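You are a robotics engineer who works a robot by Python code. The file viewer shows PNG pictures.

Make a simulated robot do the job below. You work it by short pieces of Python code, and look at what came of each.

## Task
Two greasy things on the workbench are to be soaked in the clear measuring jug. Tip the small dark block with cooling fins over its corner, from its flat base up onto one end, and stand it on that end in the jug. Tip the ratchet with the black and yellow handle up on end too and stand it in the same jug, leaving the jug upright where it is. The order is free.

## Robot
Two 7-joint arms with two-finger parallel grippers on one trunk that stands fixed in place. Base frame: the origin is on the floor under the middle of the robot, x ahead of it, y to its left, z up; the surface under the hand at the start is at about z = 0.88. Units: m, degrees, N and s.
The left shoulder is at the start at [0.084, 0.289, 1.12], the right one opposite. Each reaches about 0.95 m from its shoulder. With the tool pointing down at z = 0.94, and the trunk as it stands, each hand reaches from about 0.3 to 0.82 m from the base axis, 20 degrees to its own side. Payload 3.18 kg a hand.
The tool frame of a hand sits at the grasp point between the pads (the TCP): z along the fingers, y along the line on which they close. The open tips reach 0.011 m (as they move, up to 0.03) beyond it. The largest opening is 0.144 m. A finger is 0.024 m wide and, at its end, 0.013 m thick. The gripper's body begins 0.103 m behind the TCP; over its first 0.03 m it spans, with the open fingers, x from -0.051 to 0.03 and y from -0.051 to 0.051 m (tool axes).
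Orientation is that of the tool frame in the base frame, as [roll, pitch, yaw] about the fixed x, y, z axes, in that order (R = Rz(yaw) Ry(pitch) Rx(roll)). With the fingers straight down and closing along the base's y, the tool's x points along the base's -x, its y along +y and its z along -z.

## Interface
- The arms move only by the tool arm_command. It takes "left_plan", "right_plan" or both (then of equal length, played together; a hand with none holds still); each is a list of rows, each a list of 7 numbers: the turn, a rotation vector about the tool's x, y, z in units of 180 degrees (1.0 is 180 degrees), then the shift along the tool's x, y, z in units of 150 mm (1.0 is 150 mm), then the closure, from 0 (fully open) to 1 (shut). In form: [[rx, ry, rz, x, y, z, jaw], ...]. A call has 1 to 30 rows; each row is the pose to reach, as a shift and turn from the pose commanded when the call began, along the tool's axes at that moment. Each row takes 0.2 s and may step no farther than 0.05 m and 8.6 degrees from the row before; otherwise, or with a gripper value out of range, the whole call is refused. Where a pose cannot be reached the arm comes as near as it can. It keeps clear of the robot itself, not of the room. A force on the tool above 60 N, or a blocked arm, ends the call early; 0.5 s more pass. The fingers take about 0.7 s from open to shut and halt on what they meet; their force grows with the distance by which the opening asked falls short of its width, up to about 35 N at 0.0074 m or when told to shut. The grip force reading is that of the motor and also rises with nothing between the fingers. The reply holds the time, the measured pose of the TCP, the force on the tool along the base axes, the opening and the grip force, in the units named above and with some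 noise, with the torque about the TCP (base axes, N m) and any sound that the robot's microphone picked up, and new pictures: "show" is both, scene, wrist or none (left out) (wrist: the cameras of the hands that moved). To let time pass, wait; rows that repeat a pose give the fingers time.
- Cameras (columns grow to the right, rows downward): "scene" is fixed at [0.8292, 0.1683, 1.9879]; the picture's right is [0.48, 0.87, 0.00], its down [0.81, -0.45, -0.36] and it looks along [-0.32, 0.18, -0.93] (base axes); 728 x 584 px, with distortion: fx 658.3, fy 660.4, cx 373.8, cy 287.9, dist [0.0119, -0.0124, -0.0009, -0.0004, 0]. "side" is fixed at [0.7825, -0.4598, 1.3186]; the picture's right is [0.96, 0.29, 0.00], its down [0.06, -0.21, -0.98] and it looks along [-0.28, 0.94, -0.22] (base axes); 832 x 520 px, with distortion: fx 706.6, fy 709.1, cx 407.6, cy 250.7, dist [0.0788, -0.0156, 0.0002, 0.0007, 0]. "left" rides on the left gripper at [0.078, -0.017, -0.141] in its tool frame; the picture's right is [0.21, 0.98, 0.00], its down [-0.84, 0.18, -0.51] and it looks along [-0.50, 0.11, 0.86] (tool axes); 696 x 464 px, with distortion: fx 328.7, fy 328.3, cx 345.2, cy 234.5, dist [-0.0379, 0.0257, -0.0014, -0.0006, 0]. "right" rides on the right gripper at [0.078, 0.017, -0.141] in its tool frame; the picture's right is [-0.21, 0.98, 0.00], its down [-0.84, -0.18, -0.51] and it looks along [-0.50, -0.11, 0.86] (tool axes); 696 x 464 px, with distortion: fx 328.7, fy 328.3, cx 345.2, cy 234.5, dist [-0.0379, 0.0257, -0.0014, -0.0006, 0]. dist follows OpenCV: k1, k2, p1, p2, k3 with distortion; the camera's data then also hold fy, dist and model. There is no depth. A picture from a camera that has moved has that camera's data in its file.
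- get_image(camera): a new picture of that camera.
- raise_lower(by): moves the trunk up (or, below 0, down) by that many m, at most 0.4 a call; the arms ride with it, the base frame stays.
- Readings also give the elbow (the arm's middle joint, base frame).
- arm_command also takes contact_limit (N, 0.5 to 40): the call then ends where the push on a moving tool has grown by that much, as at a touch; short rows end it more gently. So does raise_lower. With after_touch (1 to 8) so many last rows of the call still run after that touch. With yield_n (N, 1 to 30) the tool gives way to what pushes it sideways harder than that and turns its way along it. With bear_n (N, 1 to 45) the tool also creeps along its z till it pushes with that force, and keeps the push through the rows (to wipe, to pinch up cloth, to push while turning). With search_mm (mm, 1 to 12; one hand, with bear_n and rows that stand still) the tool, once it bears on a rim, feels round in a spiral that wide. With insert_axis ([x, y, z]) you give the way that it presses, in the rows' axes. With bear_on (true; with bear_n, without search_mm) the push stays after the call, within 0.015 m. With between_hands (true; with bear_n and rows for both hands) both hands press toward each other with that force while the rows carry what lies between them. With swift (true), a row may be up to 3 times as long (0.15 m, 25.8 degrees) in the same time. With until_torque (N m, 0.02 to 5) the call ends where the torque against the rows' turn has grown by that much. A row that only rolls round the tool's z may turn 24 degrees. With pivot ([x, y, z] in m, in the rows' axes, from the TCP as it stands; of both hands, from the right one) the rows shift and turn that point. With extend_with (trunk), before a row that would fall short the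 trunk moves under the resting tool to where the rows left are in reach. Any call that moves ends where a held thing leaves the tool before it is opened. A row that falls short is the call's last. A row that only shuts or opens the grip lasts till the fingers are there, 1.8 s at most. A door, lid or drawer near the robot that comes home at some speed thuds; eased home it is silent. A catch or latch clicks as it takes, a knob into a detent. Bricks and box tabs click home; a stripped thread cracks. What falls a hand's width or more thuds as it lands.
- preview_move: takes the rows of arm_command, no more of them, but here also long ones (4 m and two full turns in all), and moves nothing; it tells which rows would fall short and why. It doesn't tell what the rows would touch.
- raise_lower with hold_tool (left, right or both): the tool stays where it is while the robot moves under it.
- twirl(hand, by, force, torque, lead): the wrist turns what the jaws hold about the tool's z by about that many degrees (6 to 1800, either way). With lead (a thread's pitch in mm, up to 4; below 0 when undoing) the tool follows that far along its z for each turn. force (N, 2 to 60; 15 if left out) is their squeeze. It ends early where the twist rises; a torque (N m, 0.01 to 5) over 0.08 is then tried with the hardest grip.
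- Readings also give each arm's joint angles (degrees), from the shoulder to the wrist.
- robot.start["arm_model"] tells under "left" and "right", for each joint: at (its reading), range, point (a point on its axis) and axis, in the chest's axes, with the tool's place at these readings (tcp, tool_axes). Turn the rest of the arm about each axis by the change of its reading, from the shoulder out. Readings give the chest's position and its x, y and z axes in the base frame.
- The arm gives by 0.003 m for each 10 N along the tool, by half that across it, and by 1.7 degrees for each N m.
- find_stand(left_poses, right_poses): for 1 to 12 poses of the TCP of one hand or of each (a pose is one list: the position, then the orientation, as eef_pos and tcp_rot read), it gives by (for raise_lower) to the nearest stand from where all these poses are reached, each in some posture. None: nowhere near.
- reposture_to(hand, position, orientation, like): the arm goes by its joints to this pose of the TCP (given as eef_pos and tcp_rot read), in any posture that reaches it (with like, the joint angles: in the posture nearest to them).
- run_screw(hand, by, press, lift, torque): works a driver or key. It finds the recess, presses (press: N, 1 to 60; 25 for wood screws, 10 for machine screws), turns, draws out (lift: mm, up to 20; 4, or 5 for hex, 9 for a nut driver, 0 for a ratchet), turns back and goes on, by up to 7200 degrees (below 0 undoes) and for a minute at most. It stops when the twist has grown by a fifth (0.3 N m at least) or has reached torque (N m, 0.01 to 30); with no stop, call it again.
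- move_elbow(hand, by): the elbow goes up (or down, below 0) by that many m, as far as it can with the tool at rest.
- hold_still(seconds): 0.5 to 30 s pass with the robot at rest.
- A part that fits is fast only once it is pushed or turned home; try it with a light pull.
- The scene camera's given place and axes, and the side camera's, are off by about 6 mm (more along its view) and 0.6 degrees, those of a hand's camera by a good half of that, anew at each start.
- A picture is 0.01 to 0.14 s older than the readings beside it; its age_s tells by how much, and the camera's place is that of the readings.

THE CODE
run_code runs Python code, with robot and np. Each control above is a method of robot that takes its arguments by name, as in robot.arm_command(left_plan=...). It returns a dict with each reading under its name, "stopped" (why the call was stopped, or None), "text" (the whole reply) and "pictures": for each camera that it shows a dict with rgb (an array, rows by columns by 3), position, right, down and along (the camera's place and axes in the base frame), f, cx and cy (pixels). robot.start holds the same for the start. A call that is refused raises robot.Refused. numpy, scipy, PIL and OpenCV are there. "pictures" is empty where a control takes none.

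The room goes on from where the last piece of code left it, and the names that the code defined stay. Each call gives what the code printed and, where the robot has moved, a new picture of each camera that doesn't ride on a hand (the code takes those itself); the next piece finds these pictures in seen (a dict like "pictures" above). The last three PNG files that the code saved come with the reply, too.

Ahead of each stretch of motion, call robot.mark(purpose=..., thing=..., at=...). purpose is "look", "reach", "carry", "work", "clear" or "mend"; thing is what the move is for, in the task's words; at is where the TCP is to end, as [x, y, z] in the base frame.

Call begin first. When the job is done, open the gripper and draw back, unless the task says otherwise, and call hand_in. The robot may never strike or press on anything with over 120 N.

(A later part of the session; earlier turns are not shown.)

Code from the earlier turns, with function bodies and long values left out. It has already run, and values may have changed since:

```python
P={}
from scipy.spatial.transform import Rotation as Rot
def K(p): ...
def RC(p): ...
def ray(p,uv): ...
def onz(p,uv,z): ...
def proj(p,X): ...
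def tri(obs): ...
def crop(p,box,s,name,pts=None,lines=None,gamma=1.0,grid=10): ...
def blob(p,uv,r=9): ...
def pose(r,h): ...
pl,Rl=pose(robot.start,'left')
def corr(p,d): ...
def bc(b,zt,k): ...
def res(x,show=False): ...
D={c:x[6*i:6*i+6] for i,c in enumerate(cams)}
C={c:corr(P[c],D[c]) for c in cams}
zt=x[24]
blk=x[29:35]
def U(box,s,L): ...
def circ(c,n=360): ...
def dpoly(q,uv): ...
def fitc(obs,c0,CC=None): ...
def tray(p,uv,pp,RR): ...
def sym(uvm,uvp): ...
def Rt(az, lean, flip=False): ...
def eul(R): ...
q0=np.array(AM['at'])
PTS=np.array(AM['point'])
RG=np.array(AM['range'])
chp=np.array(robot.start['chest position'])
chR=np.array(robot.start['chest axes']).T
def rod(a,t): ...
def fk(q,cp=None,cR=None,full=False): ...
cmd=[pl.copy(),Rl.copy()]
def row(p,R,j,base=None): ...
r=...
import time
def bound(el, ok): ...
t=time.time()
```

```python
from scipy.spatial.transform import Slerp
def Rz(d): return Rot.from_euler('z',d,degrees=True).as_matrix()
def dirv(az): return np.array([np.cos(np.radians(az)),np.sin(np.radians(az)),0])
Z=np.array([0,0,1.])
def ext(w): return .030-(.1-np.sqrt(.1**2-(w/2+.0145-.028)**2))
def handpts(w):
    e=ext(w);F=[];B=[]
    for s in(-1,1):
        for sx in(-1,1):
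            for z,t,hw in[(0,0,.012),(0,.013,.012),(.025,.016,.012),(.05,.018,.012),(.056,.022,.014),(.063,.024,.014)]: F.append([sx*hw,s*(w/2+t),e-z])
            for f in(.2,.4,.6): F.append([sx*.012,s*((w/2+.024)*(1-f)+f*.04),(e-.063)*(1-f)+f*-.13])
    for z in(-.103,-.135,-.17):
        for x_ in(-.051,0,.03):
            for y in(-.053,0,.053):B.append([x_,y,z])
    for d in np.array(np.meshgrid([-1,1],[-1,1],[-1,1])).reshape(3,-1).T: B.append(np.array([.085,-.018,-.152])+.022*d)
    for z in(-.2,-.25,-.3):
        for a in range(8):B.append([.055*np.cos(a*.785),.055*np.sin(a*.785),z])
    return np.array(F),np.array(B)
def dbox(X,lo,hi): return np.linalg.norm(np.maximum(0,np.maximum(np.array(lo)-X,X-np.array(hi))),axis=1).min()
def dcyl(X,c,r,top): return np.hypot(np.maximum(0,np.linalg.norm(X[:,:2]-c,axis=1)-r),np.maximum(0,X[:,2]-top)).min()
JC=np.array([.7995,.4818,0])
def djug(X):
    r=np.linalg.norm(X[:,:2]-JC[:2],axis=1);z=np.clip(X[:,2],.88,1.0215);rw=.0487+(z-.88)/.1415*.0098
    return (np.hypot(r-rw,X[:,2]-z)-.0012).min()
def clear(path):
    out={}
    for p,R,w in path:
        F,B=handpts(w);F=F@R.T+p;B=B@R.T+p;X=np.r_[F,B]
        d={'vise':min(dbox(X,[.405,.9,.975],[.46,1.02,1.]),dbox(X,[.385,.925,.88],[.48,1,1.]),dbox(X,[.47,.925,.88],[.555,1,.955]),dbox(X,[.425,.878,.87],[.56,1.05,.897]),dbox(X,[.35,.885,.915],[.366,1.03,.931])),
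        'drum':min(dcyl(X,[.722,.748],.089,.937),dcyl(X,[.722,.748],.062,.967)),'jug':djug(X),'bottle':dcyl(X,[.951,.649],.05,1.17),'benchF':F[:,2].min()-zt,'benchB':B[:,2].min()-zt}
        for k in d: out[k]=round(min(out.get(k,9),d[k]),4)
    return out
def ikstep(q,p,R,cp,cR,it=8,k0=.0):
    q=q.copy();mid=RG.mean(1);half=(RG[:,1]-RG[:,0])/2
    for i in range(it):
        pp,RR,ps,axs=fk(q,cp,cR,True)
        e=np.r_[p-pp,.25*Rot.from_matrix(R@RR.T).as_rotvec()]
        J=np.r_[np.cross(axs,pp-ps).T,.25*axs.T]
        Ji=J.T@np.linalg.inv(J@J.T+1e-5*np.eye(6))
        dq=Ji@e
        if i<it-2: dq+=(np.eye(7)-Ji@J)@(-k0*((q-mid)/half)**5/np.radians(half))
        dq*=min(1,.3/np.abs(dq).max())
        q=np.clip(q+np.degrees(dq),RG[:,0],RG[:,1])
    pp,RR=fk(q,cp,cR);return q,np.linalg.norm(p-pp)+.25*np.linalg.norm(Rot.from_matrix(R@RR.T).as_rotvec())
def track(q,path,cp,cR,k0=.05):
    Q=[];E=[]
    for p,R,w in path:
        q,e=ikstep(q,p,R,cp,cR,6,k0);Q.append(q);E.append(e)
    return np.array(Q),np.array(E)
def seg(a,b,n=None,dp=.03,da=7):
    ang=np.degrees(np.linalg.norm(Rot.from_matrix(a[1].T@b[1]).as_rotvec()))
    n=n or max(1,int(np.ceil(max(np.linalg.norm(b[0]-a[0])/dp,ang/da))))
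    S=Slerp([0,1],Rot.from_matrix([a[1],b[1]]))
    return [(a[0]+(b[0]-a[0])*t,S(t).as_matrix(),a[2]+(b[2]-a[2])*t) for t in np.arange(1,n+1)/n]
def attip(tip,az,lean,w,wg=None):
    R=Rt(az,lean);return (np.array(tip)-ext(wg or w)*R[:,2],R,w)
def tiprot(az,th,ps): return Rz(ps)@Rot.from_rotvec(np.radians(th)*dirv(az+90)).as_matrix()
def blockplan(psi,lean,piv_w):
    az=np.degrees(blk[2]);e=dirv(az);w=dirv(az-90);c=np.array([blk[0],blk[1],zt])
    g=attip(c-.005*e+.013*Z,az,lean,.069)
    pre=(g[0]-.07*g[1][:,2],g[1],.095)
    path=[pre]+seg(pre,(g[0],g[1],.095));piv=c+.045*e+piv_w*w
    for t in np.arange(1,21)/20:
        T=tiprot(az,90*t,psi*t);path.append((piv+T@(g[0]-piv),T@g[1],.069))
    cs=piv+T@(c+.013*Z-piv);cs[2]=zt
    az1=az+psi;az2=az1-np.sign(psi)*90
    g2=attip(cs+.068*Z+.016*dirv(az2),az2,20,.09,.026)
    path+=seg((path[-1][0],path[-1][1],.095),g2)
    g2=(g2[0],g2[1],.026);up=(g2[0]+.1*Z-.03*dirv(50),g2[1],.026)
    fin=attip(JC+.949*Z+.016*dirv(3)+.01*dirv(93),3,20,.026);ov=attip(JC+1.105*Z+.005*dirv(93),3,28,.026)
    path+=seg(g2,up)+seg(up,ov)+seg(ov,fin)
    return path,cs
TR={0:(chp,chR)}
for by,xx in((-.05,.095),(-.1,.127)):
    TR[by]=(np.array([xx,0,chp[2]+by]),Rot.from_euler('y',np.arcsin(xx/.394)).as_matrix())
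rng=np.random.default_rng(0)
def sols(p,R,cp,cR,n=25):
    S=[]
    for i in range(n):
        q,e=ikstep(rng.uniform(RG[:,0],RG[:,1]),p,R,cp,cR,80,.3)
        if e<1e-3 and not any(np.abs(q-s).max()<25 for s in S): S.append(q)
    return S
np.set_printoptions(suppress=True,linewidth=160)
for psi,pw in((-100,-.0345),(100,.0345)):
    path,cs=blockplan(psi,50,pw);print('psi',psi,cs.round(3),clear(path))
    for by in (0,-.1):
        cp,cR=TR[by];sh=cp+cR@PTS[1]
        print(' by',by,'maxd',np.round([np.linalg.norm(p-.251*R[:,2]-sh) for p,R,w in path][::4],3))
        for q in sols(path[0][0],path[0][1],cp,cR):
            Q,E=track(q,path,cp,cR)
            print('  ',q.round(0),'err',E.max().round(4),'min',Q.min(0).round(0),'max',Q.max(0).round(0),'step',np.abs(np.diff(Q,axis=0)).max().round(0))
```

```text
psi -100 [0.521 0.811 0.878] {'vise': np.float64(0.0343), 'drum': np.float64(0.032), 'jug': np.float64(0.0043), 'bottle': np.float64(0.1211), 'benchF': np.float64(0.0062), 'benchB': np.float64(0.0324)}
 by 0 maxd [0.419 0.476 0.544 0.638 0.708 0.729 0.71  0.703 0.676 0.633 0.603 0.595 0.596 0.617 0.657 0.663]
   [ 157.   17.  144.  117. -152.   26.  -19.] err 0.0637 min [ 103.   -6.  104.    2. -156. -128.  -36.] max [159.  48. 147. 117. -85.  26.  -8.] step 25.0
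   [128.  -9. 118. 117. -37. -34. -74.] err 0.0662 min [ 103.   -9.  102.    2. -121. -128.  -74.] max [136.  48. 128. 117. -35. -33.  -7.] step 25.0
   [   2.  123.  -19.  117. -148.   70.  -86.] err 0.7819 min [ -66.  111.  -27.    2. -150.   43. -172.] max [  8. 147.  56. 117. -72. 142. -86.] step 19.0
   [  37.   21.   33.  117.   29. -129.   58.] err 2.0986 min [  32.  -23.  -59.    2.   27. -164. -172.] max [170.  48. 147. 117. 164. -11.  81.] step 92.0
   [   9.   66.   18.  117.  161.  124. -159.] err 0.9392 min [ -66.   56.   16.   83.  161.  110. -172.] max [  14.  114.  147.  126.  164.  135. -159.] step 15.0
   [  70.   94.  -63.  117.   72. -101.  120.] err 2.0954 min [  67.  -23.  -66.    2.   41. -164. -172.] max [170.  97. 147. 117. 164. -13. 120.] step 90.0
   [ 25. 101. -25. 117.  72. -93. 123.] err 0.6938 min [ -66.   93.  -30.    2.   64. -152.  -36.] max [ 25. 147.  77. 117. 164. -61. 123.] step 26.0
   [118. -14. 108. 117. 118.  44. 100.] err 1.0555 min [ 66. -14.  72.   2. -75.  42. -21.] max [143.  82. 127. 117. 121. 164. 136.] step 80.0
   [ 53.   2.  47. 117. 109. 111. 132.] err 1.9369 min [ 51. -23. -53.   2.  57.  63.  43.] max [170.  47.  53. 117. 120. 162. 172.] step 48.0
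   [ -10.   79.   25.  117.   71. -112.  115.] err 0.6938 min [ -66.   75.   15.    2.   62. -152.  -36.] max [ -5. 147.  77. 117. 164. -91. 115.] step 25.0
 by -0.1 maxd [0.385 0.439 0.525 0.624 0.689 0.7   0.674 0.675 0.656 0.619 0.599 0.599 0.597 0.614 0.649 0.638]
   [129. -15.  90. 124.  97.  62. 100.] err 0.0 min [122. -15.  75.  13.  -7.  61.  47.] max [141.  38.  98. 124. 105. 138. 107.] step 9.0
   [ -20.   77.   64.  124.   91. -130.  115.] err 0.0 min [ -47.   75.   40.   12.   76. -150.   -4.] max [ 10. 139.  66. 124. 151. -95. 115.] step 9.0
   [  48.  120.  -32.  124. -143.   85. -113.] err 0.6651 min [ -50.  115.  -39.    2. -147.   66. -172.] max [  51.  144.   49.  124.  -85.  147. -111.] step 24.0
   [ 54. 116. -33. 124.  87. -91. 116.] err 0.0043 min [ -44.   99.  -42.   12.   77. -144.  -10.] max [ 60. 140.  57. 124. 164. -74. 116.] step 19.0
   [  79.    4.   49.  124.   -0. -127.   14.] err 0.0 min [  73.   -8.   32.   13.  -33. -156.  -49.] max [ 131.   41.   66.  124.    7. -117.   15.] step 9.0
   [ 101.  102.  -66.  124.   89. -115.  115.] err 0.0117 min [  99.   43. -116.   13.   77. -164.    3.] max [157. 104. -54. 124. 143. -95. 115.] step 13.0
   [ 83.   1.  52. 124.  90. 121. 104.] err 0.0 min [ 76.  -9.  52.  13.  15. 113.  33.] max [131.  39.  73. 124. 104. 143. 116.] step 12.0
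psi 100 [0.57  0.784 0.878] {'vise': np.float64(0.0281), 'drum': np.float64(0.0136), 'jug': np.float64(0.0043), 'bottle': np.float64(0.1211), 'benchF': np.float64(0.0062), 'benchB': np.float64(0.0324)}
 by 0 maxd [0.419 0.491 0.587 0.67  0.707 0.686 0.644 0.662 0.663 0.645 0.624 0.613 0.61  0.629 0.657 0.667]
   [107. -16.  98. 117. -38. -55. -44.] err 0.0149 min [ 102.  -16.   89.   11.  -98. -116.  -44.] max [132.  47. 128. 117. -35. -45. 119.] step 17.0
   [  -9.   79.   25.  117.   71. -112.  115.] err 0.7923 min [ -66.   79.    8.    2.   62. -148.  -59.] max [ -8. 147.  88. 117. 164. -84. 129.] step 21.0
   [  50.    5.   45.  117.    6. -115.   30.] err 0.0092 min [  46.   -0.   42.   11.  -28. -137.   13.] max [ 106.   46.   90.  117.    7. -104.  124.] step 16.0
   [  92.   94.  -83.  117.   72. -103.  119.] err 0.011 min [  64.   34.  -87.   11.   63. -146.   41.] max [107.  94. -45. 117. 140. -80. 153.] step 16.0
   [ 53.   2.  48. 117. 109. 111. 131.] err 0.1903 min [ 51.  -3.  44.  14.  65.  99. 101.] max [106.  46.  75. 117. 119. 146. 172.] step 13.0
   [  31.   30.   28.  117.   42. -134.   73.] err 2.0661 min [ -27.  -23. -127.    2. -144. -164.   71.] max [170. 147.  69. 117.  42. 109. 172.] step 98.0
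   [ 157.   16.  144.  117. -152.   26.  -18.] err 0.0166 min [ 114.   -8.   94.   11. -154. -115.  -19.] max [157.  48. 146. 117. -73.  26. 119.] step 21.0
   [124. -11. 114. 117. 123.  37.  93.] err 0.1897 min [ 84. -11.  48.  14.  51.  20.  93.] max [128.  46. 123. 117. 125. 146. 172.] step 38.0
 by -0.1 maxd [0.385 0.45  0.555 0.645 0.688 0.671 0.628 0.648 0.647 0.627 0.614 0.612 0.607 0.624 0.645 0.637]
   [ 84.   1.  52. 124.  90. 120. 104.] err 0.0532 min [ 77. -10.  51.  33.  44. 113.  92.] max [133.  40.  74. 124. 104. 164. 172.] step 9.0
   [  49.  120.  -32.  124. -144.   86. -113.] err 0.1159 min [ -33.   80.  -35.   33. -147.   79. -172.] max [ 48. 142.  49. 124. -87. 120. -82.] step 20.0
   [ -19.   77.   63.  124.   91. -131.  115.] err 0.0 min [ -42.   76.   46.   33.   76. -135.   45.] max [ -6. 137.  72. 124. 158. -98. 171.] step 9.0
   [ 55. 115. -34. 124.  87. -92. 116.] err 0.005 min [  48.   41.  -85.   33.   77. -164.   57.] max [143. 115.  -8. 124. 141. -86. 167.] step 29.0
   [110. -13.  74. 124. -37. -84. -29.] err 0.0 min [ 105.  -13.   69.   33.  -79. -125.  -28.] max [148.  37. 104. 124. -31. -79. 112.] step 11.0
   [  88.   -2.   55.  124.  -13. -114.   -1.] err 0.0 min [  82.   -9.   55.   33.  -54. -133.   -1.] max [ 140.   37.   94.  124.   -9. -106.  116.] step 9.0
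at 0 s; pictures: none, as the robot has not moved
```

```python
RAT=dict(head=np.array([.758,.375,zt]),az=1.2)
def ratpts():
    e=dirv(RAT['az']);w=dirv(RAT['az']+90);h=RAT['head'];X=[]
    for a in np.radians(np.arange(0,360,10)):
        for z,r in((0,.0165),(.0015,.018),(.0165,.018),(.018,.0165)): X.append(h+r*(np.cos(a)*e+np.sin(a)*w)+z*Z)
    for a in(-1,1):
        for b in(-1,1):X.append(h+.0048*(a*e+b*w)+.031*Z)
    for s,r in((.03,.007),(.05,.007),(.08,.012),(.1,.012),(.12,.015),(.14,.015),(.16,.015),(.18,.015)):
        for a in np.radians(np.arange(0,360,30)): X.append(h-s*e+.012*Z+r*(np.cos(a)*w+.8*np.sin(a)*Z))
    return np.array(X)
def blockplan(psi,lean,cs):
    az=np.degrees(blk[2]);e=dirv(az);c=np.array([blk[0],blk[1],zt]);cs=np.array([cs[0],cs[1],zt])
    g=attip(c-.005*e+.013*Z,az,lean,.069)
    pre=(g[0]-.03*g[1][:,2]+.05*Z,g[1],.095)
    path=[pre]+seg(pre,(g[0],g[1],.095));piv=c+.045*e;piv1=cs-.013*dirv(az+psi)
    for t in np.arange(1,21)/20:
        T=tiprot(az,90*t,psi*t);path.append((piv+(piv1-piv)*t+T@(g[0]-piv),T@g[1],.069))
    az1=az+psi;az2=az1-np.sign(psi)*90
    g2=attip(cs+.068*Z+.016*dirv(az2),az2,20,.09,.026)
    path+=seg((path[-1][0],path[-1][1],.095),g2)
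    g2=(g2[0],g2[1],.026);up=(g2[0]+.1*Z,g2[1],.026)
    fin=attip(JC+.949*Z+.016*dirv(3)+.01*dirv(93),3,20,.026);ov=attip(JC+1.105*Z+.005*dirv(93),3,29,.026)
    path+=seg(g2,up)+seg(up,ov)+seg(ov,fin)
    return path
def ratplan(last,psi,lean,hend):
    out=attip(JC+1.05*Z-.02*dirv(3),3,25,.034)
    g=attip([.613,.372,zt+.013],RAT['az'],lean,.03);pre=(g[0]+.07*Z,g[1],.05)
    mid=attip([.68,.42,1.05],2,33,.05)
    path=seg(last,out)+seg(out,mid)+seg(mid,pre)+seg(pre,g)
    X=ratpts();hc=RAT['head']+.009*Z;rv=Rot.from_matrix(tiprot(RAT['az'],90,psi)).as_rotvec();dj=9
    for t in np.arange(1,26)/25:
        T=Rot.from_rotvec(rv*t).as_matrix();Y=(X-hc)@T.T;h=hc+(np.array([*hend,0])-hc)*t;h[2]=zt-Y[:,2].min()
        path.append((h+T@(g[0]-hc),T@g[1],.03));dj=min(dj,djug(Y+h))
    T=tiprot(RAT['az'],90,np.sign(psi)*180)
    f=lambda h:(np.array(h)+T@(g[0]-hc),T@g[1],.03)
    a=f([.72,.39,1.06]);b=f([.7995,.457,1.06]);c=f([.7995,.457,.9])
    path+=seg(path[-1],a)+seg(a,b)+seg(b,c)
    return path,dj
def report(q,path,cp,cR,k0):
    Q,E=track(q,path,cp,cR,k0)
    EL=np.array([fk(x,cp,cR,True)[2][3] for x in Q])
    mg=np.minimum(Q-RG[:,0],RG[:,1]-Q).min(0)
    ec=np.hypot(np.maximum(0,.43-EL[:,0]),np.maximum(0,EL[:,2]-zt)).min()
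    return Q,E,EL,mg,ec
# check my tracker against the robot's preview
for lean in(20,25,30):
    a=(pl,Rl,0);b=(np.array([.62,.49,1.15]),Rt(15,lean),0);c=(np.array([.8,.494,1.12]),Rt(15,lean),0);d=(np.array([.8,.494,.96]),Rt(15,lean),0)
    s1=seg(a,b);Q,E=track(q0,s1+seg(b,c)+seg(c,d),chp,chR,0);print(lean,Q[len(s1)-1].round(0),Q[-1].round(0),E.round(3))
p1=blockplan(-115,50,(.53,.73));p2,dj=ratplan(p1[-1],-150,42,(.70,.36));path=p1+p2
print(clear(p1),clear(p2),dj)
for by in(0,-.05):
    cp,cR=TR[by];sh=cp+cR@PTS[1]
    print('by',by,np.round([np.linalg.norm(p-.251*R[:,2]-sh) for p,R,w in path][::4],3))
    S=[]
    for i in range(70):
        q,e=ikstep(rng.uniform(RG[:,0],RG[:,1]),path[0][0],path[0][1],cp,cR,60,0)
        if e<1e-3 and not any(np.abs(q-s).max()<18 for s in S): S.append(q)
    for q in S:
        Q,E,EL,mg,ec=report(q,path,cp,cR,0)
        if E.max()<.01: print('  ',q.round(0),EL[0].round(2),'err',E.max().round(4),'mg',mg.round(0),'ec',ec.round(3),'step',np.abs(np.diff(Q,axis=0)).max().round(0))
```

```text
20 [ -24.  125.   51.   86. -106.  104.  172.] [ -66.  141.   77.   49. -114.   88.  172.] [0.    0.    0.    0.    0.    0.004 0.031 0.055 0.047 0.037 0.026 0.014 0.    0.    0.102 0.053 0.01  0.    0.011 0.021 0.063]
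25 [ -27.  121.   58.   91. -114.  104.  172.] [ -66.  135.   91.   61. -129.   90.  172.] [0.    0.    0.    0.    0.    0.021 0.049 0.072 0.061 0.048 0.035 0.022 0.009 0.    0.    0.    0.006 0.053 0.098 0.139 0.176]
30 [ -30.  117.   64.   97. -120.  104.  172.] [ -66.  130.   97.   72. -138.   90.  172.] [0.    0.    0.    0.    0.004 0.036 0.064 0.087 0.073 0.056 0.038 0.022 0.025 0.022 0.016 0.057 0.1   0.143 0.183 0.22  0.258]
{'vise': np.float64(0.0496), 'drum': np.float64(0.0395), 'jug': np.float64(0.0043), 'bottle': np.float64(0.1211), 'benchF': np.float64(0.0062), 'benchB': np.float64(0.0324)} {'vise': np.float64(0.3966), 'drum': np.float64(0.1572), 'jug': np.float64(0.0064), 'bottle': np.float64(0.1326), 'benchF': np.float64(0.005), 'benchB': np.float64(0.0603)} 0.047452757693598316
by 0 [0.448 0.474 0.538 0.627 0.681 0.674 0.631 0.632 0.613 0.578 0.566 0.581 0.596 0.63  0.655 0.672 0.634 0.49  0.379 0.351 0.371 0.399 0.426 0.447 0.456 0.452
 0.465 0.533 0.584 0.547]
   [ 152.   94. -137.  111.   73. -104.  111.] [0.1  0.65 1.1 ] err 0.0003 mg [ 2. 46.  0. 13. 14. 41. 37.] ec 0.34 step 14.0
   [  19.   61.   17.  111.   65. -126.   99.] [0.14 0.61 0.96] err 0.0081 mg [61. 60. 61. 13. 35.  0. 46.] ec 0.23 step 21.0
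   [ 39.  29.  30. 111. 121. 131. 149.] [0.26 0.48 0.86] err 0.0087 mg [71. 46. 62. 13.  0.  0. 14.] ec 0.107 step 13.0
   [  32.   40.   25.  111.   49. -133.   79.] [0.21 0.53 0.88] err 0.0083 mg [61. 60. 61. 13. 35.  0. 46.] ec 0.216 step 12.0
   [ -53.   87.   66.  111.   73. -103.  112.] [0.1  0.65 1.11] err 0.0092 mg [ 0.  5. 62. 13. 25. 27. 41.] ec 0.315 step 13.0
   [ 129.   93. -116.  111.   73. -103.  112.] [0.1  0.65 1.11] err 0.0 mg [24. 49. 23. 13. 24. 28. 41.] ec 0.314 step 13.0
by -0.05 [0.431 0.452 0.526 0.617 0.668 0.656 0.61  0.615 0.6   0.568 0.561 0.58  0.593 0.624 0.644 0.653 0.624 0.483 0.364 0.322 0.348 0.381 0.412 0.434 0.444 0.439
 0.462 0.537 0.582 0.535]
   [ 156.   98. -125.  115.   80. -116.  109.] [0.11 0.65 1.04] err 0.0 mg [ 0. 43. 13.  8. 17. 23. 43.] ec 0.306 step 12.0
   [ -53.   84.   81.  115.   81. -112.  110.] [0.11 0.65 1.06] err 0.009 mg [ 0. 11. 34.  8. 23.  3. 48.] ec 0.261 step 12.0
   [ 116.   96.  -89.  115.   81. -110.  110.] [0.11 0.65 1.07] err 0.002 mg [29. 46. 38.  8. 20.  0. 48.] ec 0.232 step 12.0
   [ -29.   82.   59.  115.   80. -115.  109.] [0.11 0.65 1.04] err 0.0 mg [14.  9. 61.  8. 19. 20. 44.] ec 0.299 step 12.0
   [  43.   38.   29.  115.   57. -148.   80.] [0.27 0.53 0.84] err 0.0069 mg [29. 59. 38.  8. 20.  0. 48.] ec 0.156 step 18.0
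   [   8.   75.   30.  115.   79. -125.  107.] [0.13 0.64 0.99] err 0.0048 mg [24.  0. 93.  8.  8. 39. 36.] ec 0.313 step 11.0
at 0 s; pictures: none, as the robot has not moved
```

```python
FL=np.diag([-1,-1,1.])
cp,cR=TR[0]
for flip in(False,True):
    pa=[(p,R@FL if flip else R,w) for p,R,w in path]
    S=[]
    for i in range(120):
        q,e=ikstep(rng.uniform(RG[:,0],RG[:,1]),pa[0][0],pa[0][1],cp,cR,60,0)
        if e<1e-3 and fk(q,cp,cR,True)[2][3][2]>.9 and not any(np.abs(q-s).max()<18 for s in S): S.append(q)
    print('flip',flip,len(S),clear(pa))
    for q in S:
      for k0 in (0,.05):
        Q,E,EL,mg,ec=report(q,pa,cp,cR,k0)
        if E.max()<.01:
            T=np.array([fk(q0+(q-q0)*t)[0] for t in np.linspace(0,1,30)]);dev=max(dpoly(T[[0,-1]],x_) for x_ in T)
            print('  ',k0,q.round(0),EL[0].round(2),'err',E.max().round(4),'mg',mg.round(0),'ec',ec.round(3),'step',np.abs(np.diff(Q,axis=0)).max().round(0),'dev',round(dev,2),'len',np.linalg.norm(np.diff(T,axis=0),axis=1).sum().round(2))
```

```text
flip False 21 {'vise': np.float64(0.0496), 'drum': np.float64(0.0395), 'jug': np.float64(0.0043), 'bottle': np.float64(0.1211), 'benchF': np.float64(0.005), 'benchB': np.float64(0.0324)}
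   0 [ -11.   84.   28.  111.   72. -107.  110.] [0.1  0.65 1.09] err 0.0089 mg [10.  0. 92. 13.  7. 47. 35.] ec 0.352 step 16.0 dev 0.26 len 0.87
   0.05 [ -11.   84.   28.  111.   72. -107.  110.] [0.1  0.65 1.09] err 0.0 mg [ 6.  2. 81. 13.  8. 45. 38.] ec 0.338 step 16.0 dev 0.26 len 0.87
   0.05 [ -3. 134. -22. 111.  72. -53. 129.] [0.16 0.56 1.35] err 0.0 mg [ 6.  2. 82. 13.  3. 48. 38.] ec 0.34 step 23.0 dev 0.23 len 0.71
   0.05 [ -66.   87.   79.  111.   73. -102.  112.] [0.1  0.65 1.12] err 0.0 mg [ 3.  3. 71. 13. 19. 37. 38.] ec 0.333 step 13.0 dev 0.31 len 0.98
   0.05 [ 28.  99. -22. 111.  74. -93. 115.] [0.1  0.65 1.17] err 0.0 mg [ 6.  2. 81. 13.  6. 46. 38.] ec 0.339 step 22.0 dev 0.23 len 0.76
   0 [ 49.  94. -39. 111.  74. -98. 114.] [0.1  0.65 1.14] err 0.0072 mg [61. 46. 61. 13. 35.  0. 46.] ec 0.23 step 16.0 dev 0.24 len 0.74
   0.05 [ 49.  94. -39. 111.  74. -98. 114.] [0.1  0.65 1.14] err 0.0035 mg [56. 46. 60. 13. 35.  0. 45.] ec 0.256 step 16.0 dev 0.24 len 0.74
   0 [ 163.   95. -147.  111.   73. -106.  111.] [0.1  0.65 1.09] err 0.0022 mg [ 2. 45.  0. 13. 12. 43. 37.] ec 0.34 step 15.0 dev 0.29 len 0.81
   0.05 [ 163.   95. -147.  111.   73. -106.  111.] [0.1  0.65 1.1 ] err 0.0 mg [11. 47.  4. 13. 24. 25. 45.] ec 0.274 step 14.0 dev 0.29 len 0.81
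   0 [ -42.   87.   56.  111.   73. -103.  112.] [0.1  0.65 1.11] err 0.0 mg [ 3.  4. 74. 13. 20. 34. 40.] ec 0.326 step 14.0 dev 0.28 len 0.93
   0.05 [ -42.   87.   56.  111.   73. -103.  112.] [0.1  0.65 1.11] err 0.0 mg [ 5.  3. 81. 13. 15. 40. 38.] ec 0.335 step 14.0 dev 0.28 len 0.93
   0 [ 27.  49.  21. 111. 141. 132. 172.] [0.18 0.57 0.91] err 0.0083 mg [71. 46. 62. 13.  0.  0.  0.] ec 0.107 step 12.0 dev 0.37 len 1.24
flip True 24 {'vise': np.float64(0.0496), 'drum': np.float64(0.0395), 'jug': np.float64(0.0043), 'bottle': np.float64(0.0968), 'benchF': np.float64(0.005), 'benchB': np.float64(0.058)}
at 0 s; pictures: none, as the robot has not moved
```

```python
az=np.degrees(blk[2]);e_=dirv(az);c_=np.array([blk[0],blk[1],zt])
best=[]
t=time.time()
for i in range(500):
    back,up,lean,daz=rng.uniform(0,.1),rng.uniform(.06,.2),rng.uniform(25,55),rng.uniform(-25,5)
    tg=attip(c_-back*e_+up*Z,az+daz,lean,.069)
    q1=rng.uniform(90,160)
    q,e=ikstep(np.array([q1,rng.uniform(70,115),-q1+rng.uniform(-15,25),100,75,-95,112.]),tg[0],tg[1],cp,cR,25,0)
    if e>1e-3: continue
    T=np.array([fk(q0+(q-q0)*t)[0] for t in np.linspace(0,1,14)]);dev=max(dpoly(T[[0,-1]],x_) for x_ in T)
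    best.append((dev,back,up,lean,daz,q,tg))
best.sort(key=lambda b:b[0]);print(time.time()-t)
for b in best[:12]+best[20:120:12]:
    pa=seg(b[6],path[0])+path[1:]
    Q,E,EL,mg,ec=report(b[5],pa,cp,cR,.02)
    print(np.round(b[:5],2),b[5].round(0),E.max().round(4),mg.round(0),ec.round(2))
```

```text
4.95346736907959
[  0.19   0.02   0.07  54.7  -25.  ] [ 87. 106. -82. 112.  60. -58.  78.] 0.0 [57. 44. 59. 13. 35.  2. 46.] 0.25
[  0.21   0.04   0.07  50.3  -21.94] [ 90. 105. -82. 115.  67. -68.  82.] 0.0 [56. 45. 58. 13. 36.  3. 46.] 0.25
[  0.21   0.02   0.06  51.5  -23.61] [ 93. 105. -86. 112.  65. -64.  78.] 0.0 [54. 45. 56. 13. 36.  5. 45.] 0.26
[  0.22   0.08   0.06  54.36 -15.59] [ 116.  106. -106.  127.   60.  -87.  100.] 0.0 [41. 46. 38. 13. 31. 18. 45.] 0.28
[  0.22   0.08   0.09  52.13 -21.3 ] [107. 107. -93. 124.  68. -80.  87.] 0.0 [47. 43. 48. 13. 34. 12. 45.] 0.27
[  0.22   0.1    0.11  46.58 -23.28] [ 91. 107. -73. 123.  81. -82.  84.] 0.0 [58. 43. 60. 13. 35.  1. 46.] 0.25
[  0.23   0.08   0.09  51.   -23.48] [110. 108. -94. 124.  71. -80.  83.] 0.0 [46. 42. 46. 13. 34. 13. 45.] 0.27
[ 0.23  0.08  0.09 54.72 -0.83] [  96.   95.  -84.  124.   72. -110.  124.] 0.0 [52. 50. 54. 13. 36.  7. 45.] 0.26
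[  0.24   0.03   0.1   53.41 -24.97] [111. 107. -96. 115.  68. -71.  74.] 0.0 [46. 43. 45. 13. 33. 14. 45.] 0.28
[  0.24   0.09   0.15  49.82 -23.  ] [101. 106. -76. 123.  83. -89.  83.] 0.0 [54. 44. 55. 13. 36.  6. 45.] 0.26
[ 0.24  0.03  0.09 54.49 -4.2 ] [ 117.   96. -105.  115.   65.  -97.  109.] 0.0 [41. 49. 37. 13. 30. 18. 45.] 0.28
[ 0.25  0.08  0.08 53.61 -4.6 ] [ 121.   98. -108.  124.   69. -106.  116.] 0.0 [39. 49. 34. 13. 29. 20. 44.] 0.29
[ 0.25  0.1   0.07 50.27  4.6 ] [  97.   92.  -86.  123.   80. -118.  134.] 0.0 [52. 50. 53. 13. 36.  8. 45.] 0.26
[  0.26   0.02   0.16  53.27 -23.96] [105. 103. -80. 111.  79. -79.  71.] 0.0 [52. 46. 53. 13. 36.  8. 45.] 0.26
[  0.27   0.08   0.12  45.51 -18.52] [108. 102. -85. 118.  84. -94.  87.] 0.0 [49. 48. 49. 13. 35. 11. 45.] 0.27
[  0.27   0.09   0.07  50.28 -12.53] [ 139.  105. -121.  125.   70. -101.  101.] 0.0 [32. 46. 20. 13. 24. 27. 44.] 0.3
[ 0.28  0.06  0.18 53.42  1.14] [ 112.   91.  -85.  116.   85. -122.  118.] 0.0 [47. 50. 48. 13. 34. 12. 45.] 0.27
[ 0.28  0.02  0.17 52.11 -5.42] [ 130.   93. -103.  109.   79. -106.   99.] 0.0 [38. 49. 32. 13. 29. 21. 44.] 0.29
[ 0.29  0.05  0.08 47.87  2.22] [ 156.   93. -141.  113.   78. -111.  118.] 0.0 [15. 47.  3. 13. 19. 32. 44.] 0.3
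[  0.29   0.09   0.19  53.54 -24.65] [130. 106. -93. 123.  85. -99.  79.] 0.0 [40. 43. 36. 13. 30. 19. 44.] 0.29
[ 0.29  0.09  0.2  50.51 -5.94] [ 130.   94.  -96.  121.   93. -124.  113.] 0.0 [40. 49. 35. 13. 30. 19. 44.] 0.29
at 0 s; pictures: none, as the robot has not moved
```

```python
def prev(pa,n=29):
    idx=np.unique(np.round(np.linspace(0,len(pa)-1,min(n,len(pa)))).astype(int))
    try: return robot.preview_move(left_plan=[row(pa[i][0],pa[i][1],1-pa[i][2]/.144) for i in idx])['text']
    except robot.Refused as ex: return 'refused '+str(ex)
for psi in(-115,115,140):
  for lean in (40,50):
    pb=[(p,R@FL,w) for p,R,w in blockplan(psi,lean,(.54,.73))]
    print(psi,lean,clear(pb));print(prev(pb))
    Q,E,EL,mg,ec=report(q0,seg((pl,Rl,.144),pb[0])+pb,cp,cR,.1)
    print(E.max().round(3),mg.round(0))
    if lean==50: print(Q[::7].round(0))
```

```text
-115 40 {'vise': np.float64(0.0485), 'drum': np.float64(0.0257), 'jug': np.float64(0.0043), 'bottle': np.float64(0.0968), 'benchF': np.float64(0.0081), 'benchB': np.float64(0.0694)}
left hand would fall short: row 8, 9, 10, 11, 12, 13, 14, 15, 16 (row 8: joint 5, 7 at its end (1 is at the shoulder); short by 0.003 m and 111.0 degrees; another posture of the arm reaches the last pose; with extend_with the robot looks for a place from which the rows are in reach)
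0.053 [ 0.  0. 96.  3. 25. 19. 56.]
-115 50 {'vise': np.float64(0.0496), 'drum': np.float64(0.0307), 'jug': np.float64(0.0043), 'bottle': np.float64(0.0968), 'benchF': np.float64(0.0062), 'benchB': np.float64(0.058)}
left hand would fall short: row 8, 9, 10, 11, 12, 13, 14, 15, 16 (row 8: joint 2, 7 at its end (1 is at the shoulder); short by 0.004 m and 106.0 degrees; another posture of the arm reaches the last pose; with extend_with the robot looks for a place from which the rows are in reach)
0.0 [ 8.  1. 97. 29.  9. 19. 55.]
[[  -3.  145.   21.   65. -101.  145.  117.]
 [  -4.  133.   19.   89. -116.  123.   97.]
 [   2.  119.    0.  109. -138.   94.   83.]
 [  -3.  109.  -12.  106. -155.   72.   84.]
 [   3.  111.  -13.   77.  -85.   69.  -14.]
 [ -51.  134.    9.   32.  -75.  110.  -88.]
 [ -45.  142.   10.   59.  -98.  102.  -83.]
 [ -34.  125.   19.   64.  -98.   98.  -43.]
 [  -7.  104.   15.   84. -113.   87.   11.]
 [ -14.  119.   24.   77. -100.   88.    3.]
 [ -35.  136.   42.   63.  -87.   80.   -6.]
 [ -55.  144.   50.   47.  -83.   78.  -15.]]
115 40 {'vise': np.float64(0.0558), 'drum': np.float64(0.0138), 'jug': np.float64(0.0043), 'bottle': np.float64(0.0968), 'benchF': np.float64(0.0081), 'benchB': np.float64(0.0694)}
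every row is in reach
0.0 [ 7.  2. 95. 32. 25. 19. 38.]
115 50 {'vise': np.float64(0.0598), 'drum': np.float64(0.0115), 'jug': np.float64(0.0043), 'bottle': np.float64(0.0968), 'benchF': np.float64(0.0062), 'benchB': np.float64(0.058)}
every row is in reach
0.0 [ 7.  2. 95. 33.  9. 19. 37.]
[[  -3.  145.   21.   65. -101.  145.  117.]
 [  -4.  133.   19.   89. -116.  123.   97.]
 [   2.  119.    0.  109. -138.   94.   83.]
 [  -3.  109.  -12.  106. -155.   72.   84.]
 [ -39.  125.   23.   61. -101.   92.   67.]
 [ -40.  115.   30.   47.  -81.   97.   84.]
 [  -7.   72.   43.   90. -127.   95.  129.]
 [ -16.  100.   27.   76. -109.   94.   90.]
 [ -22.  118.   17.   78. -110.   93.   60.]
 [ -19.  128.   23.   74. -104.   95.   40.]
 [ -35.  137.   44.   64.  -92.   82.    4.]
 [ -55.  144.   51.   47.  -85.   78.  -15.]]
140 40 {'vise': np.float64(0.058), 'drum': np.float64(0.0105), 'jug': np.float64(0.0043), 'bottle': np.float64(0.0968), 'benchF': np.float64(0.0081), 'benchB': np.float64(0.0694)}
every row is in reach
0.0 [ 7.  2. 94. 31.  9. 19.  2.]
140 50 {'vise': np.float64(0.0598), 'drum': np.float64(0.0085), 'jug': np.float64(0.0043), 'bottle': np.float64(0.0968), 'benchF': np.float64(0.0062), 'benchB': np.float64(0.058)}
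every row is in reach
0.0 [ 7.  2. 94. 33.  9. 19.  3.]
[[  -3.  145.   21.   65. -101.  145.  117.]
 [  -4.  133.   19.   89. -116.  123.   97.]
 [   2.  119.    0.  109. -138.   94.   83.]
 [  -3.  109.  -12.  106. -155.   72.   84.]
 [ -45.  128.   25.   54. -100.   96.   70.]
 [ -36.  112.   31.   53.  -86.   92.  107.]
 [  -6.   70.   40.  102. -147.   97.  163.]
 [ -15.  101.   26.   81. -116.   95.  120.]
 [ -31.  125.   18.   68. -105.   99.   76.]
 [ -24.  132.   21.   67. -105.  103.   57.]
 [ -30.  134.   37.   70. -101.   88.   30.]
 [ -45.  141.   52.   54.  -88.   81.  -12.]]
at 0 s; pictures: scene, side
```

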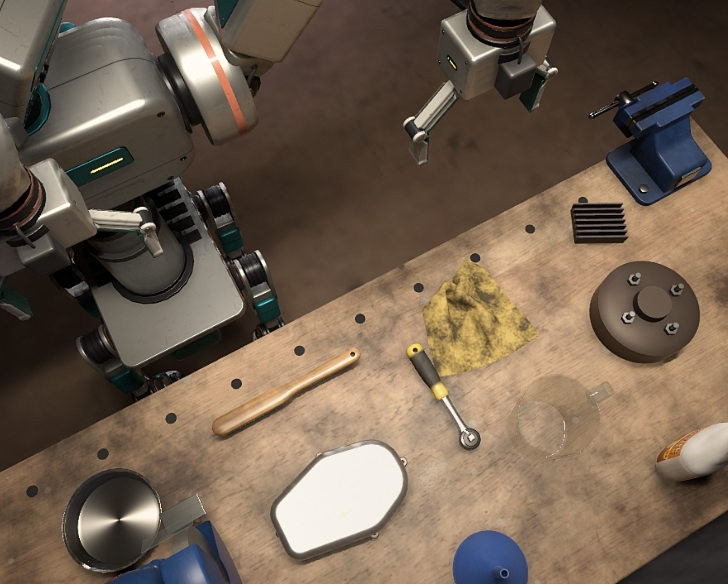

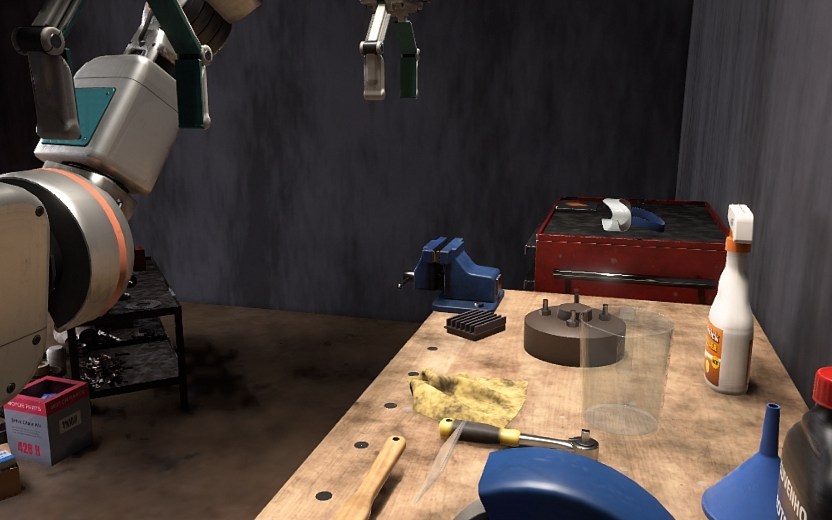

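```python
def ss(t): t=np.clip(t,0,1);return t*t*(3-2*t)
def ease(t,a=.2):
    t=float(np.clip(t,0,1));v=1/(1-a)
    return v*t*t/(2*a) if t<a else (1-v*(1-t)**2/(2*a) if t>1-a else v*(t-a/2))
def att(tip,az,lean,w,wg=None):
    R=Rt(az,lean,True);return (np.array(tip,float)-ext(wg or w)*R[:,2],R,w)
def tipping(g,c,az,psi,cs,n=30,press=0.,L=.09,Hh=.026):
    piv=c+L/2*dirv(az);piv1=cs-Hh/2*dirv(az+psi);out=[]
    for t in np.arange(1,n+1)/n:
        th=90*ease(t);T=tiprot(az,th,psi*ease(t/.87))
        out.append((piv+(piv1-piv)*ease(t/.6,.35)+T@(g[0]-piv)-press*np.sin(np.radians(th))*Z,T@g[1],g[2]))
    return out
def blockplan(psi,lean,cs,lean2=22):
    az=np.degrees(blk[2]);e=dirv(az);c=np.array([blk[0],blk[1],zt]);cs=np.array([cs[0],cs[1],zt])
    g=att(c-.008*e+.012*Z,az,lean,.069)
    pre=(g[0]-.03*g[1][:,2]+.05*Z,g[1],.095)
    path=[pre]+seg(pre,(g[0],g[1],.095))+tipping(g,c,az,psi,cs)
    az2=az+psi-90
    g2=att(cs+.068*Z+.017*dirv(az2),az2,lean2,.07,.026)
    path+=seg((path[-1][0],path[-1][1],.095),g2)
    g2=(g2[0],g2[1],.026);up=(g2[0]+.1*Z,g2[1],.026)
    fin=att(JC+.949*Z+.017*dirv(3)+.01*dirv(93),3,lean2,.026);ov=att(JC+1.105*Z+.005*dirv(93),3,29,.026)
    return path+seg(g2,up)+seg(up,ov)+seg(ov,fin)
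sh=chp+chR@PTS[1]
for psi,lean,cs in[(100,50,(.53,.75)),(100,48,(.535,.74)),(90,50,(.53,.74)),(105,48,(.54,.76))]:
    pb=blockplan(psi,lean,cs)
    print(psi,lean,cs,{k:float(v) for k,v in clear(pb).items()},max(np.linalg.norm(p-.251*R[:,2]-sh) for p,R,w in pb[:40]).round(3));print(prev(pb))
pb=blockplan(100,48,(.535,.74))
for psi in(-150,120,150,179):
  for lean in (35,45):
    p2,dj=ratplan((pb[-1][0],pb[-1][1]@FL,.03),psi,lean,(.73,.375) if psi>0 else (.70,.36));p2=[(p,R@FL,w) for p,R,w in p2]
    print(psi,lean,dj,prev(pb+p2,30))
    Q,E,EL,mg,ec=report(q0,seg((pl,Rl,.144),pb[0])+pb+p2,cp,cR,.1);print(E.max().round(3),mg.round(0))
    if psi==150: print(Q[-len(p2)::5].round(0))
```

```text
100 50 (0.53, 0.75) {'vise': 0.0597, 'drum': 0.0233, 'jug': 0.0035, 'bottle': 0.1005, 'benchF': 0.0031, 'benchB': 0.057} 0.654
every row is in reach
100 48 (0.535, 0.74) {'vise': 0.062, 'drum': 0.0212, 'jug': 0.0035, 'bottle': 0.1005, 'benchF': 0.0034, 'benchB': 0.0616} 0.65
every row is in reach
90 50 (0.53, 0.74) {'vise': 0.0481, 'drum': 0.0302, 'jug': 0.0035, 'bottle': 0.1005, 'benchF': 0.0031, 'benchB': 0.057} 0.646
every row is in reach
105 48 (0.54, 0.76) {'vise': 0.0582, 'drum': 0.013, 'jug': 0.0035, 'bottle': 0.1005, 'benchF': 0.0034, 'benchB': 0.0616} 0.669
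every row is in reach
-150 35 0.047452757693598316 left hand would fall short: row 21, 22, 23, 24, 25, 26, 27, 28, 29, 30 (row 21: joint 1, 7 at its end (1 is at the shoulder); short by 0.036 m and 186.0 degrees; another posture of the arm reaches the last pose; with extend_with the robot looks for a place from which the rows are in reach)
0.002 [ 9.  0. 96. 18. 12. 19. 10.]
-150 45 0.047452757693598316 left hand would fall short: row 21, 22, 23, 24, 25, 26, 27, 28, 29, 30 (row 21: joint 1, 7 at its end (1 is at the shoulder); short by 0.036 m and 187.0 degrees; another posture of the arm reaches the last pose; with extend_with the robot looks for a place from which the rows are in reach)
0.025 [ 9.  0. 96. 12. 10. 19.  0.]
120 35 0.045638273587529726 left hand would fall short: row 28, 29, 30 (row 28: joint 2, 7 at its end (1 is at the shoulder); short by 0.033 m and 13.0 degrees; another posture of the arm reaches the last pose; with extend_with the robot looks for a place from which the rows are in reach)
0.157 [ 9.  0. 95. 18. 12. 19.  0.]
120 45 0.045638273587529726 left hand would fall short: row 28, 29, 30 (row 28: joint 2, 7 at its end (1 is at the shoulder); short by 0.027 m and 11.0 degrees; another posture of the arm reaches the last pose; with extend_with the robot looks for a place from which the rows are in reach)
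0.098 [ 9.  0. 93. 12. 10. 19.  0.]
150 35 0.045587075748915226 left hand would fall short: row 28, 29, 30 (row 28: joint 2, 7 at its end (1 is at the shoulder); short by 0.073 m and 14.0 degrees; another posture of the arm reaches the last pose; with extend_with the robot looks for a place from which the rows are in reach)
0.312 [ 0.  2. 31. 18. 12. 19.  0.]
[[ -53.  142.   50.   53.  -85.   75.  -11.]
 [ -34.  131.   46.   84.  -96.   74.    8.]
 [ -25.  120.   40.  116. -114.   68.   36.]
 [ -34.  119.   34.  126. -132.   60.   56.]
 [ -36.  122.   43.  121. -116.   59.   77.]
 [ -38.  122.   49.  114. -101.   56.   97.]
 [ -38.  121.   51.  107.  -90.   51.  117.]
 [ -38.  118.   50.  102.  -82.   44.  139.]
 [ -33.  114.   43.  102.  -80.   34.  168.]
 [ -34.  118.   66.  106. -120.   70.  172.]
 [ -66.  125.  115.   84. -141.   90.  172.]
 [ -66.  116.  105.   98. -143.   76.  172.]]
150 45 0.045587075748915226 left hand would fall short: row 28, 29, 30 (row 28: joint 2, 7 at its end (1 is at the shoulder); short by 0.072 m and 14.0 degrees; another posture of the arm reaches the last pose; with extend_with the robot looks for a place from which the rows are in reach)
0.178 [ 0.  2. 43. 12. 10. 19.  0.]
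[[ -53.  142.   50.   53.  -85.   75.  -11.]
 [ -34.  131.   46.   84.  -96.   74.    8.]
 [ -24.  117.   38.  121. -123.   65.   43.]
 [ -36.  115.   32.  132. -154.   61.   69.]
 [ -38.  122.   43.  129. -137.   64.   94.]
 [ -39.  125.   51.  120. -120.   64.  112.]
 [ -40.  125.   55.  109. -105.   62.  128.]
 [ -40.  122.   57.  100.  -93.   58.  144.]
 [ -40.  118.   54.   95.  -84.   52.  164.]
 [ -31.  125.   63.   95. -109.   77.  172.]
 [ -55.  131.   96.   70. -128.   93.  172.]
 [ -66.  123.  102.   86. -134.   83.  172.]]
179 35 0.045558548733440236 left hand would fall short: row 25, 26, 27, 28, 29, 30 (row 25: joint 1, 7 at its end (1 is at the shoulder); short by 0.009 m and 7.0 degrees; another posture of the arm reaches the last pose; with extend_with the robot looks for a place from which the rows are in reach)
0.356 [ 0.  2. 23. 18.  6. 19.  0.]
179 45 0.045558548733440236 left hand would fall short: row 26, 27, 28, 29, 30 (row 26: joint 1, 7 at its end (1 is at the shoulder); short by 0.045 m and 29.0 degrees; another posture of the arm reaches the last pose; with extend_with the robot looks for a place from which the rows are in reach)
0.27 [ 0.  2. 27. 11. 10. 19.  0.]
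at 0 s; pictures: scene, side
```

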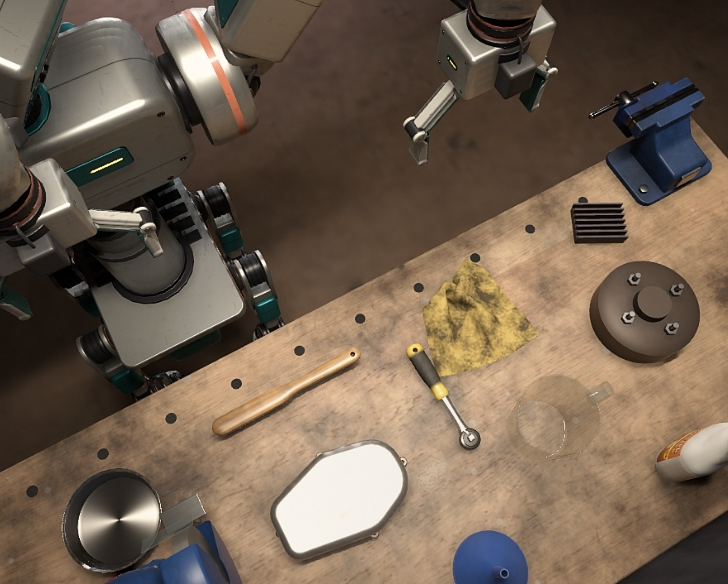

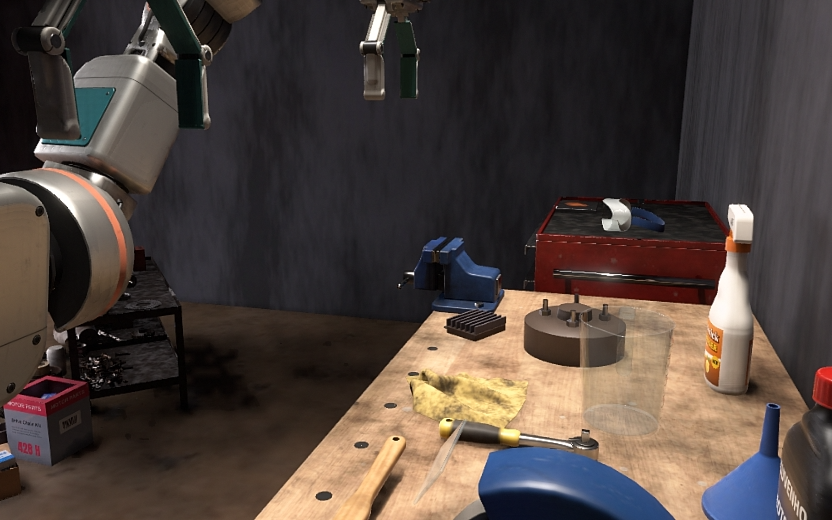

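```python
LOG=[]
def brief(r):
    print('t',r['time'],'stop',r['stopped'],'p',np.round(r['left_eef_pos'],4),'F',r['left_wrist_force'],'T',r['left_wrist_torque'],'w',r['left_gripper_width'],'gf',r['left_finger_force'],'q',r['left_joint angles'],'el',r['left_elbow'])
def rows_of(pa): return [row(p,R,np.clip(1-w/.144,0,1)) for p,R,w in pa]
def go(pa,check=True,show='wrist',**kw):
    global last
    rows=rows_of(pa)
    if check:
        t=robot.preview_move(left_plan=rows)['text']
        if 'every row' not in t: raise RuntimeError(t)
    r=robot.arm_command(left_plan=rows,show=show,**kw);last=r;LOG.append(r)
    pm,Rm=pose(r,'left')
    if r['stopped']: cmd[:]=[pm,Rm]
    else: cmd[:]=[np.array(pa[-1][0]),pa[-1][1]]
    brief(r);print(' off',(pm-pa[-1][0]).round(4),np.degrees(Rot.from_matrix(Rm@pa[-1][1].T).as_rotvec()).round(2))
    for l in r['text'].split('\n'):
        if 'sound' in l or 'heard' in l or 'short' in l: print(l)
    return r
def spline(way,n=None,dp=.035,da=7.5,a=.25,blend=.5):
    # corner-rounded path through poses, eased at both ends
    dense=[way[0]]
    for u,v in zip(way[:-1],way[1:]): dense+=seg(u,v,dp=dp/10,da=da/10)
    N=len(dense);R0=way[0][1]
    Pp=np.array([d[0] for d in dense]);W=np.array([d[2] for d in dense]);Qq=Rot.from_matrix([d[1] for d in dense]).as_quat()
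    for i in range(1,N):
        if Qq[i]@Qq[i-1]<0:Qq[i]*=-1
    A=np.c_[Pp,Qq,W];B=A.copy();k=int(20*blend)
    for i in range(N):
        m=min(k,i,N-1-i);B[i]=A[i-m:i+m+1].mean(0)
    n=n or int(np.ceil((N-1)/10/(1-a)));out=[]
    for t in np.arange(1,n+1)/n:
        s_=ease(t,a)*(N-1);i=min(int(s_),N-2);b=B[i]+(B[i+1]-B[i])*(s_-i)
        out.append((b[:3],Rot.from_quat(b[3:7]).as_matrix(),b[7]))
    return out
g=att(c_-.008*e_+.0125*Z,az,48,.069)
pre=(g[0]-.035*g[1][:,2]+.035*Z,g[1],.095)
pa=spline([(pl,Rl,.144),pre]);print(len(pa),clear(pa))
robot.mark(purpose='reach',thing='small dark block with cooling fins',at=list(map(float,g[0])))
r=go(pa);print(r['text'])
pre_pic=r['pictures']['left']
def boxlines(p,b,z0):
    return [proj(p,[bc(b,z0,k) for k in s]) for s in('ABCDA','abcda','Aa','Bb','Cc','Dd')]
crop(pre_pic,(0,0,696,464),2,'a.png',lines=boxlines(corr(pre_pic,D['left']),blk,zt),gamma=.7,grid=20)
```

```text
23 {'vise': np.float64(0.1057), 'drum': np.float64(0.0579), 'jug': np.float64(0.2251), 'bottle': np.float64(0.3221), 'benchF': np.float64(0.0645), 'benchB': np.float64(0.1205)}
t 5.0 stop None p [0.5121 0.7426 0.9675] F [-0.1, 0.8, -0.1] T [-0.02, -0.02, 0.0] w 0.0954 gf 0.0 q [10.9, 112.9, -17.4, 111.6, -147.2, 76.6, 76.6] el [0.1083, 0.625, 1.2535]
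 off [-0.0029  0.0009  0.    ] [-0.1  -0.18 -0.11]
time: 5.0
left_eef_pos: [0.5121, 0.7426, 0.9675]
left_tcp_rot: [179.7, -48.0, 61.6]
left_wrist_force: [-0.1, 0.8, -0.1]
left_wrist_torque: [-0.02, -0.02, 0.0]
left_gripper_width: 0.0954
left_finger_force: 0.0
left_joint angles: [10.9, 112.9, -17.4, 111.6, -147.2, 76.6, 76.6]
left_elbow: [0.1083, 0.625, 1.2535]
right_eef_pos: [0.4192, 0.0181, 1.2973]
right_tcp_rot: [180.0, 0.0, 180.0]
right_wrist_force: [0.3, 0.1, -0.2]
right_wrist_torque: [-0.02, -0.02, 0.0]
right_gripper_width: 0.1438
right_finger_force: 0.0
right_joint angles: [153.4, 1.7, -93.3, 65.0, -93.2, 140.9, -163.5]
right_elbow: [0.3007, -0.2695, 1.4134]
left joints allow a turn about the tool's z of: [290.0, -110.0]
trunk travel left (down, up): [-0.203, 0.167]
chest position: [0.064, -0.0002, 1.1232]
chest axes: [[0.9867, 0.0, -0.1626], [0.0, 1.0, -0.0001], [0.1626, 0.0001, 0.9867]]
at 5 s; pictures: scene, side, a.png
```

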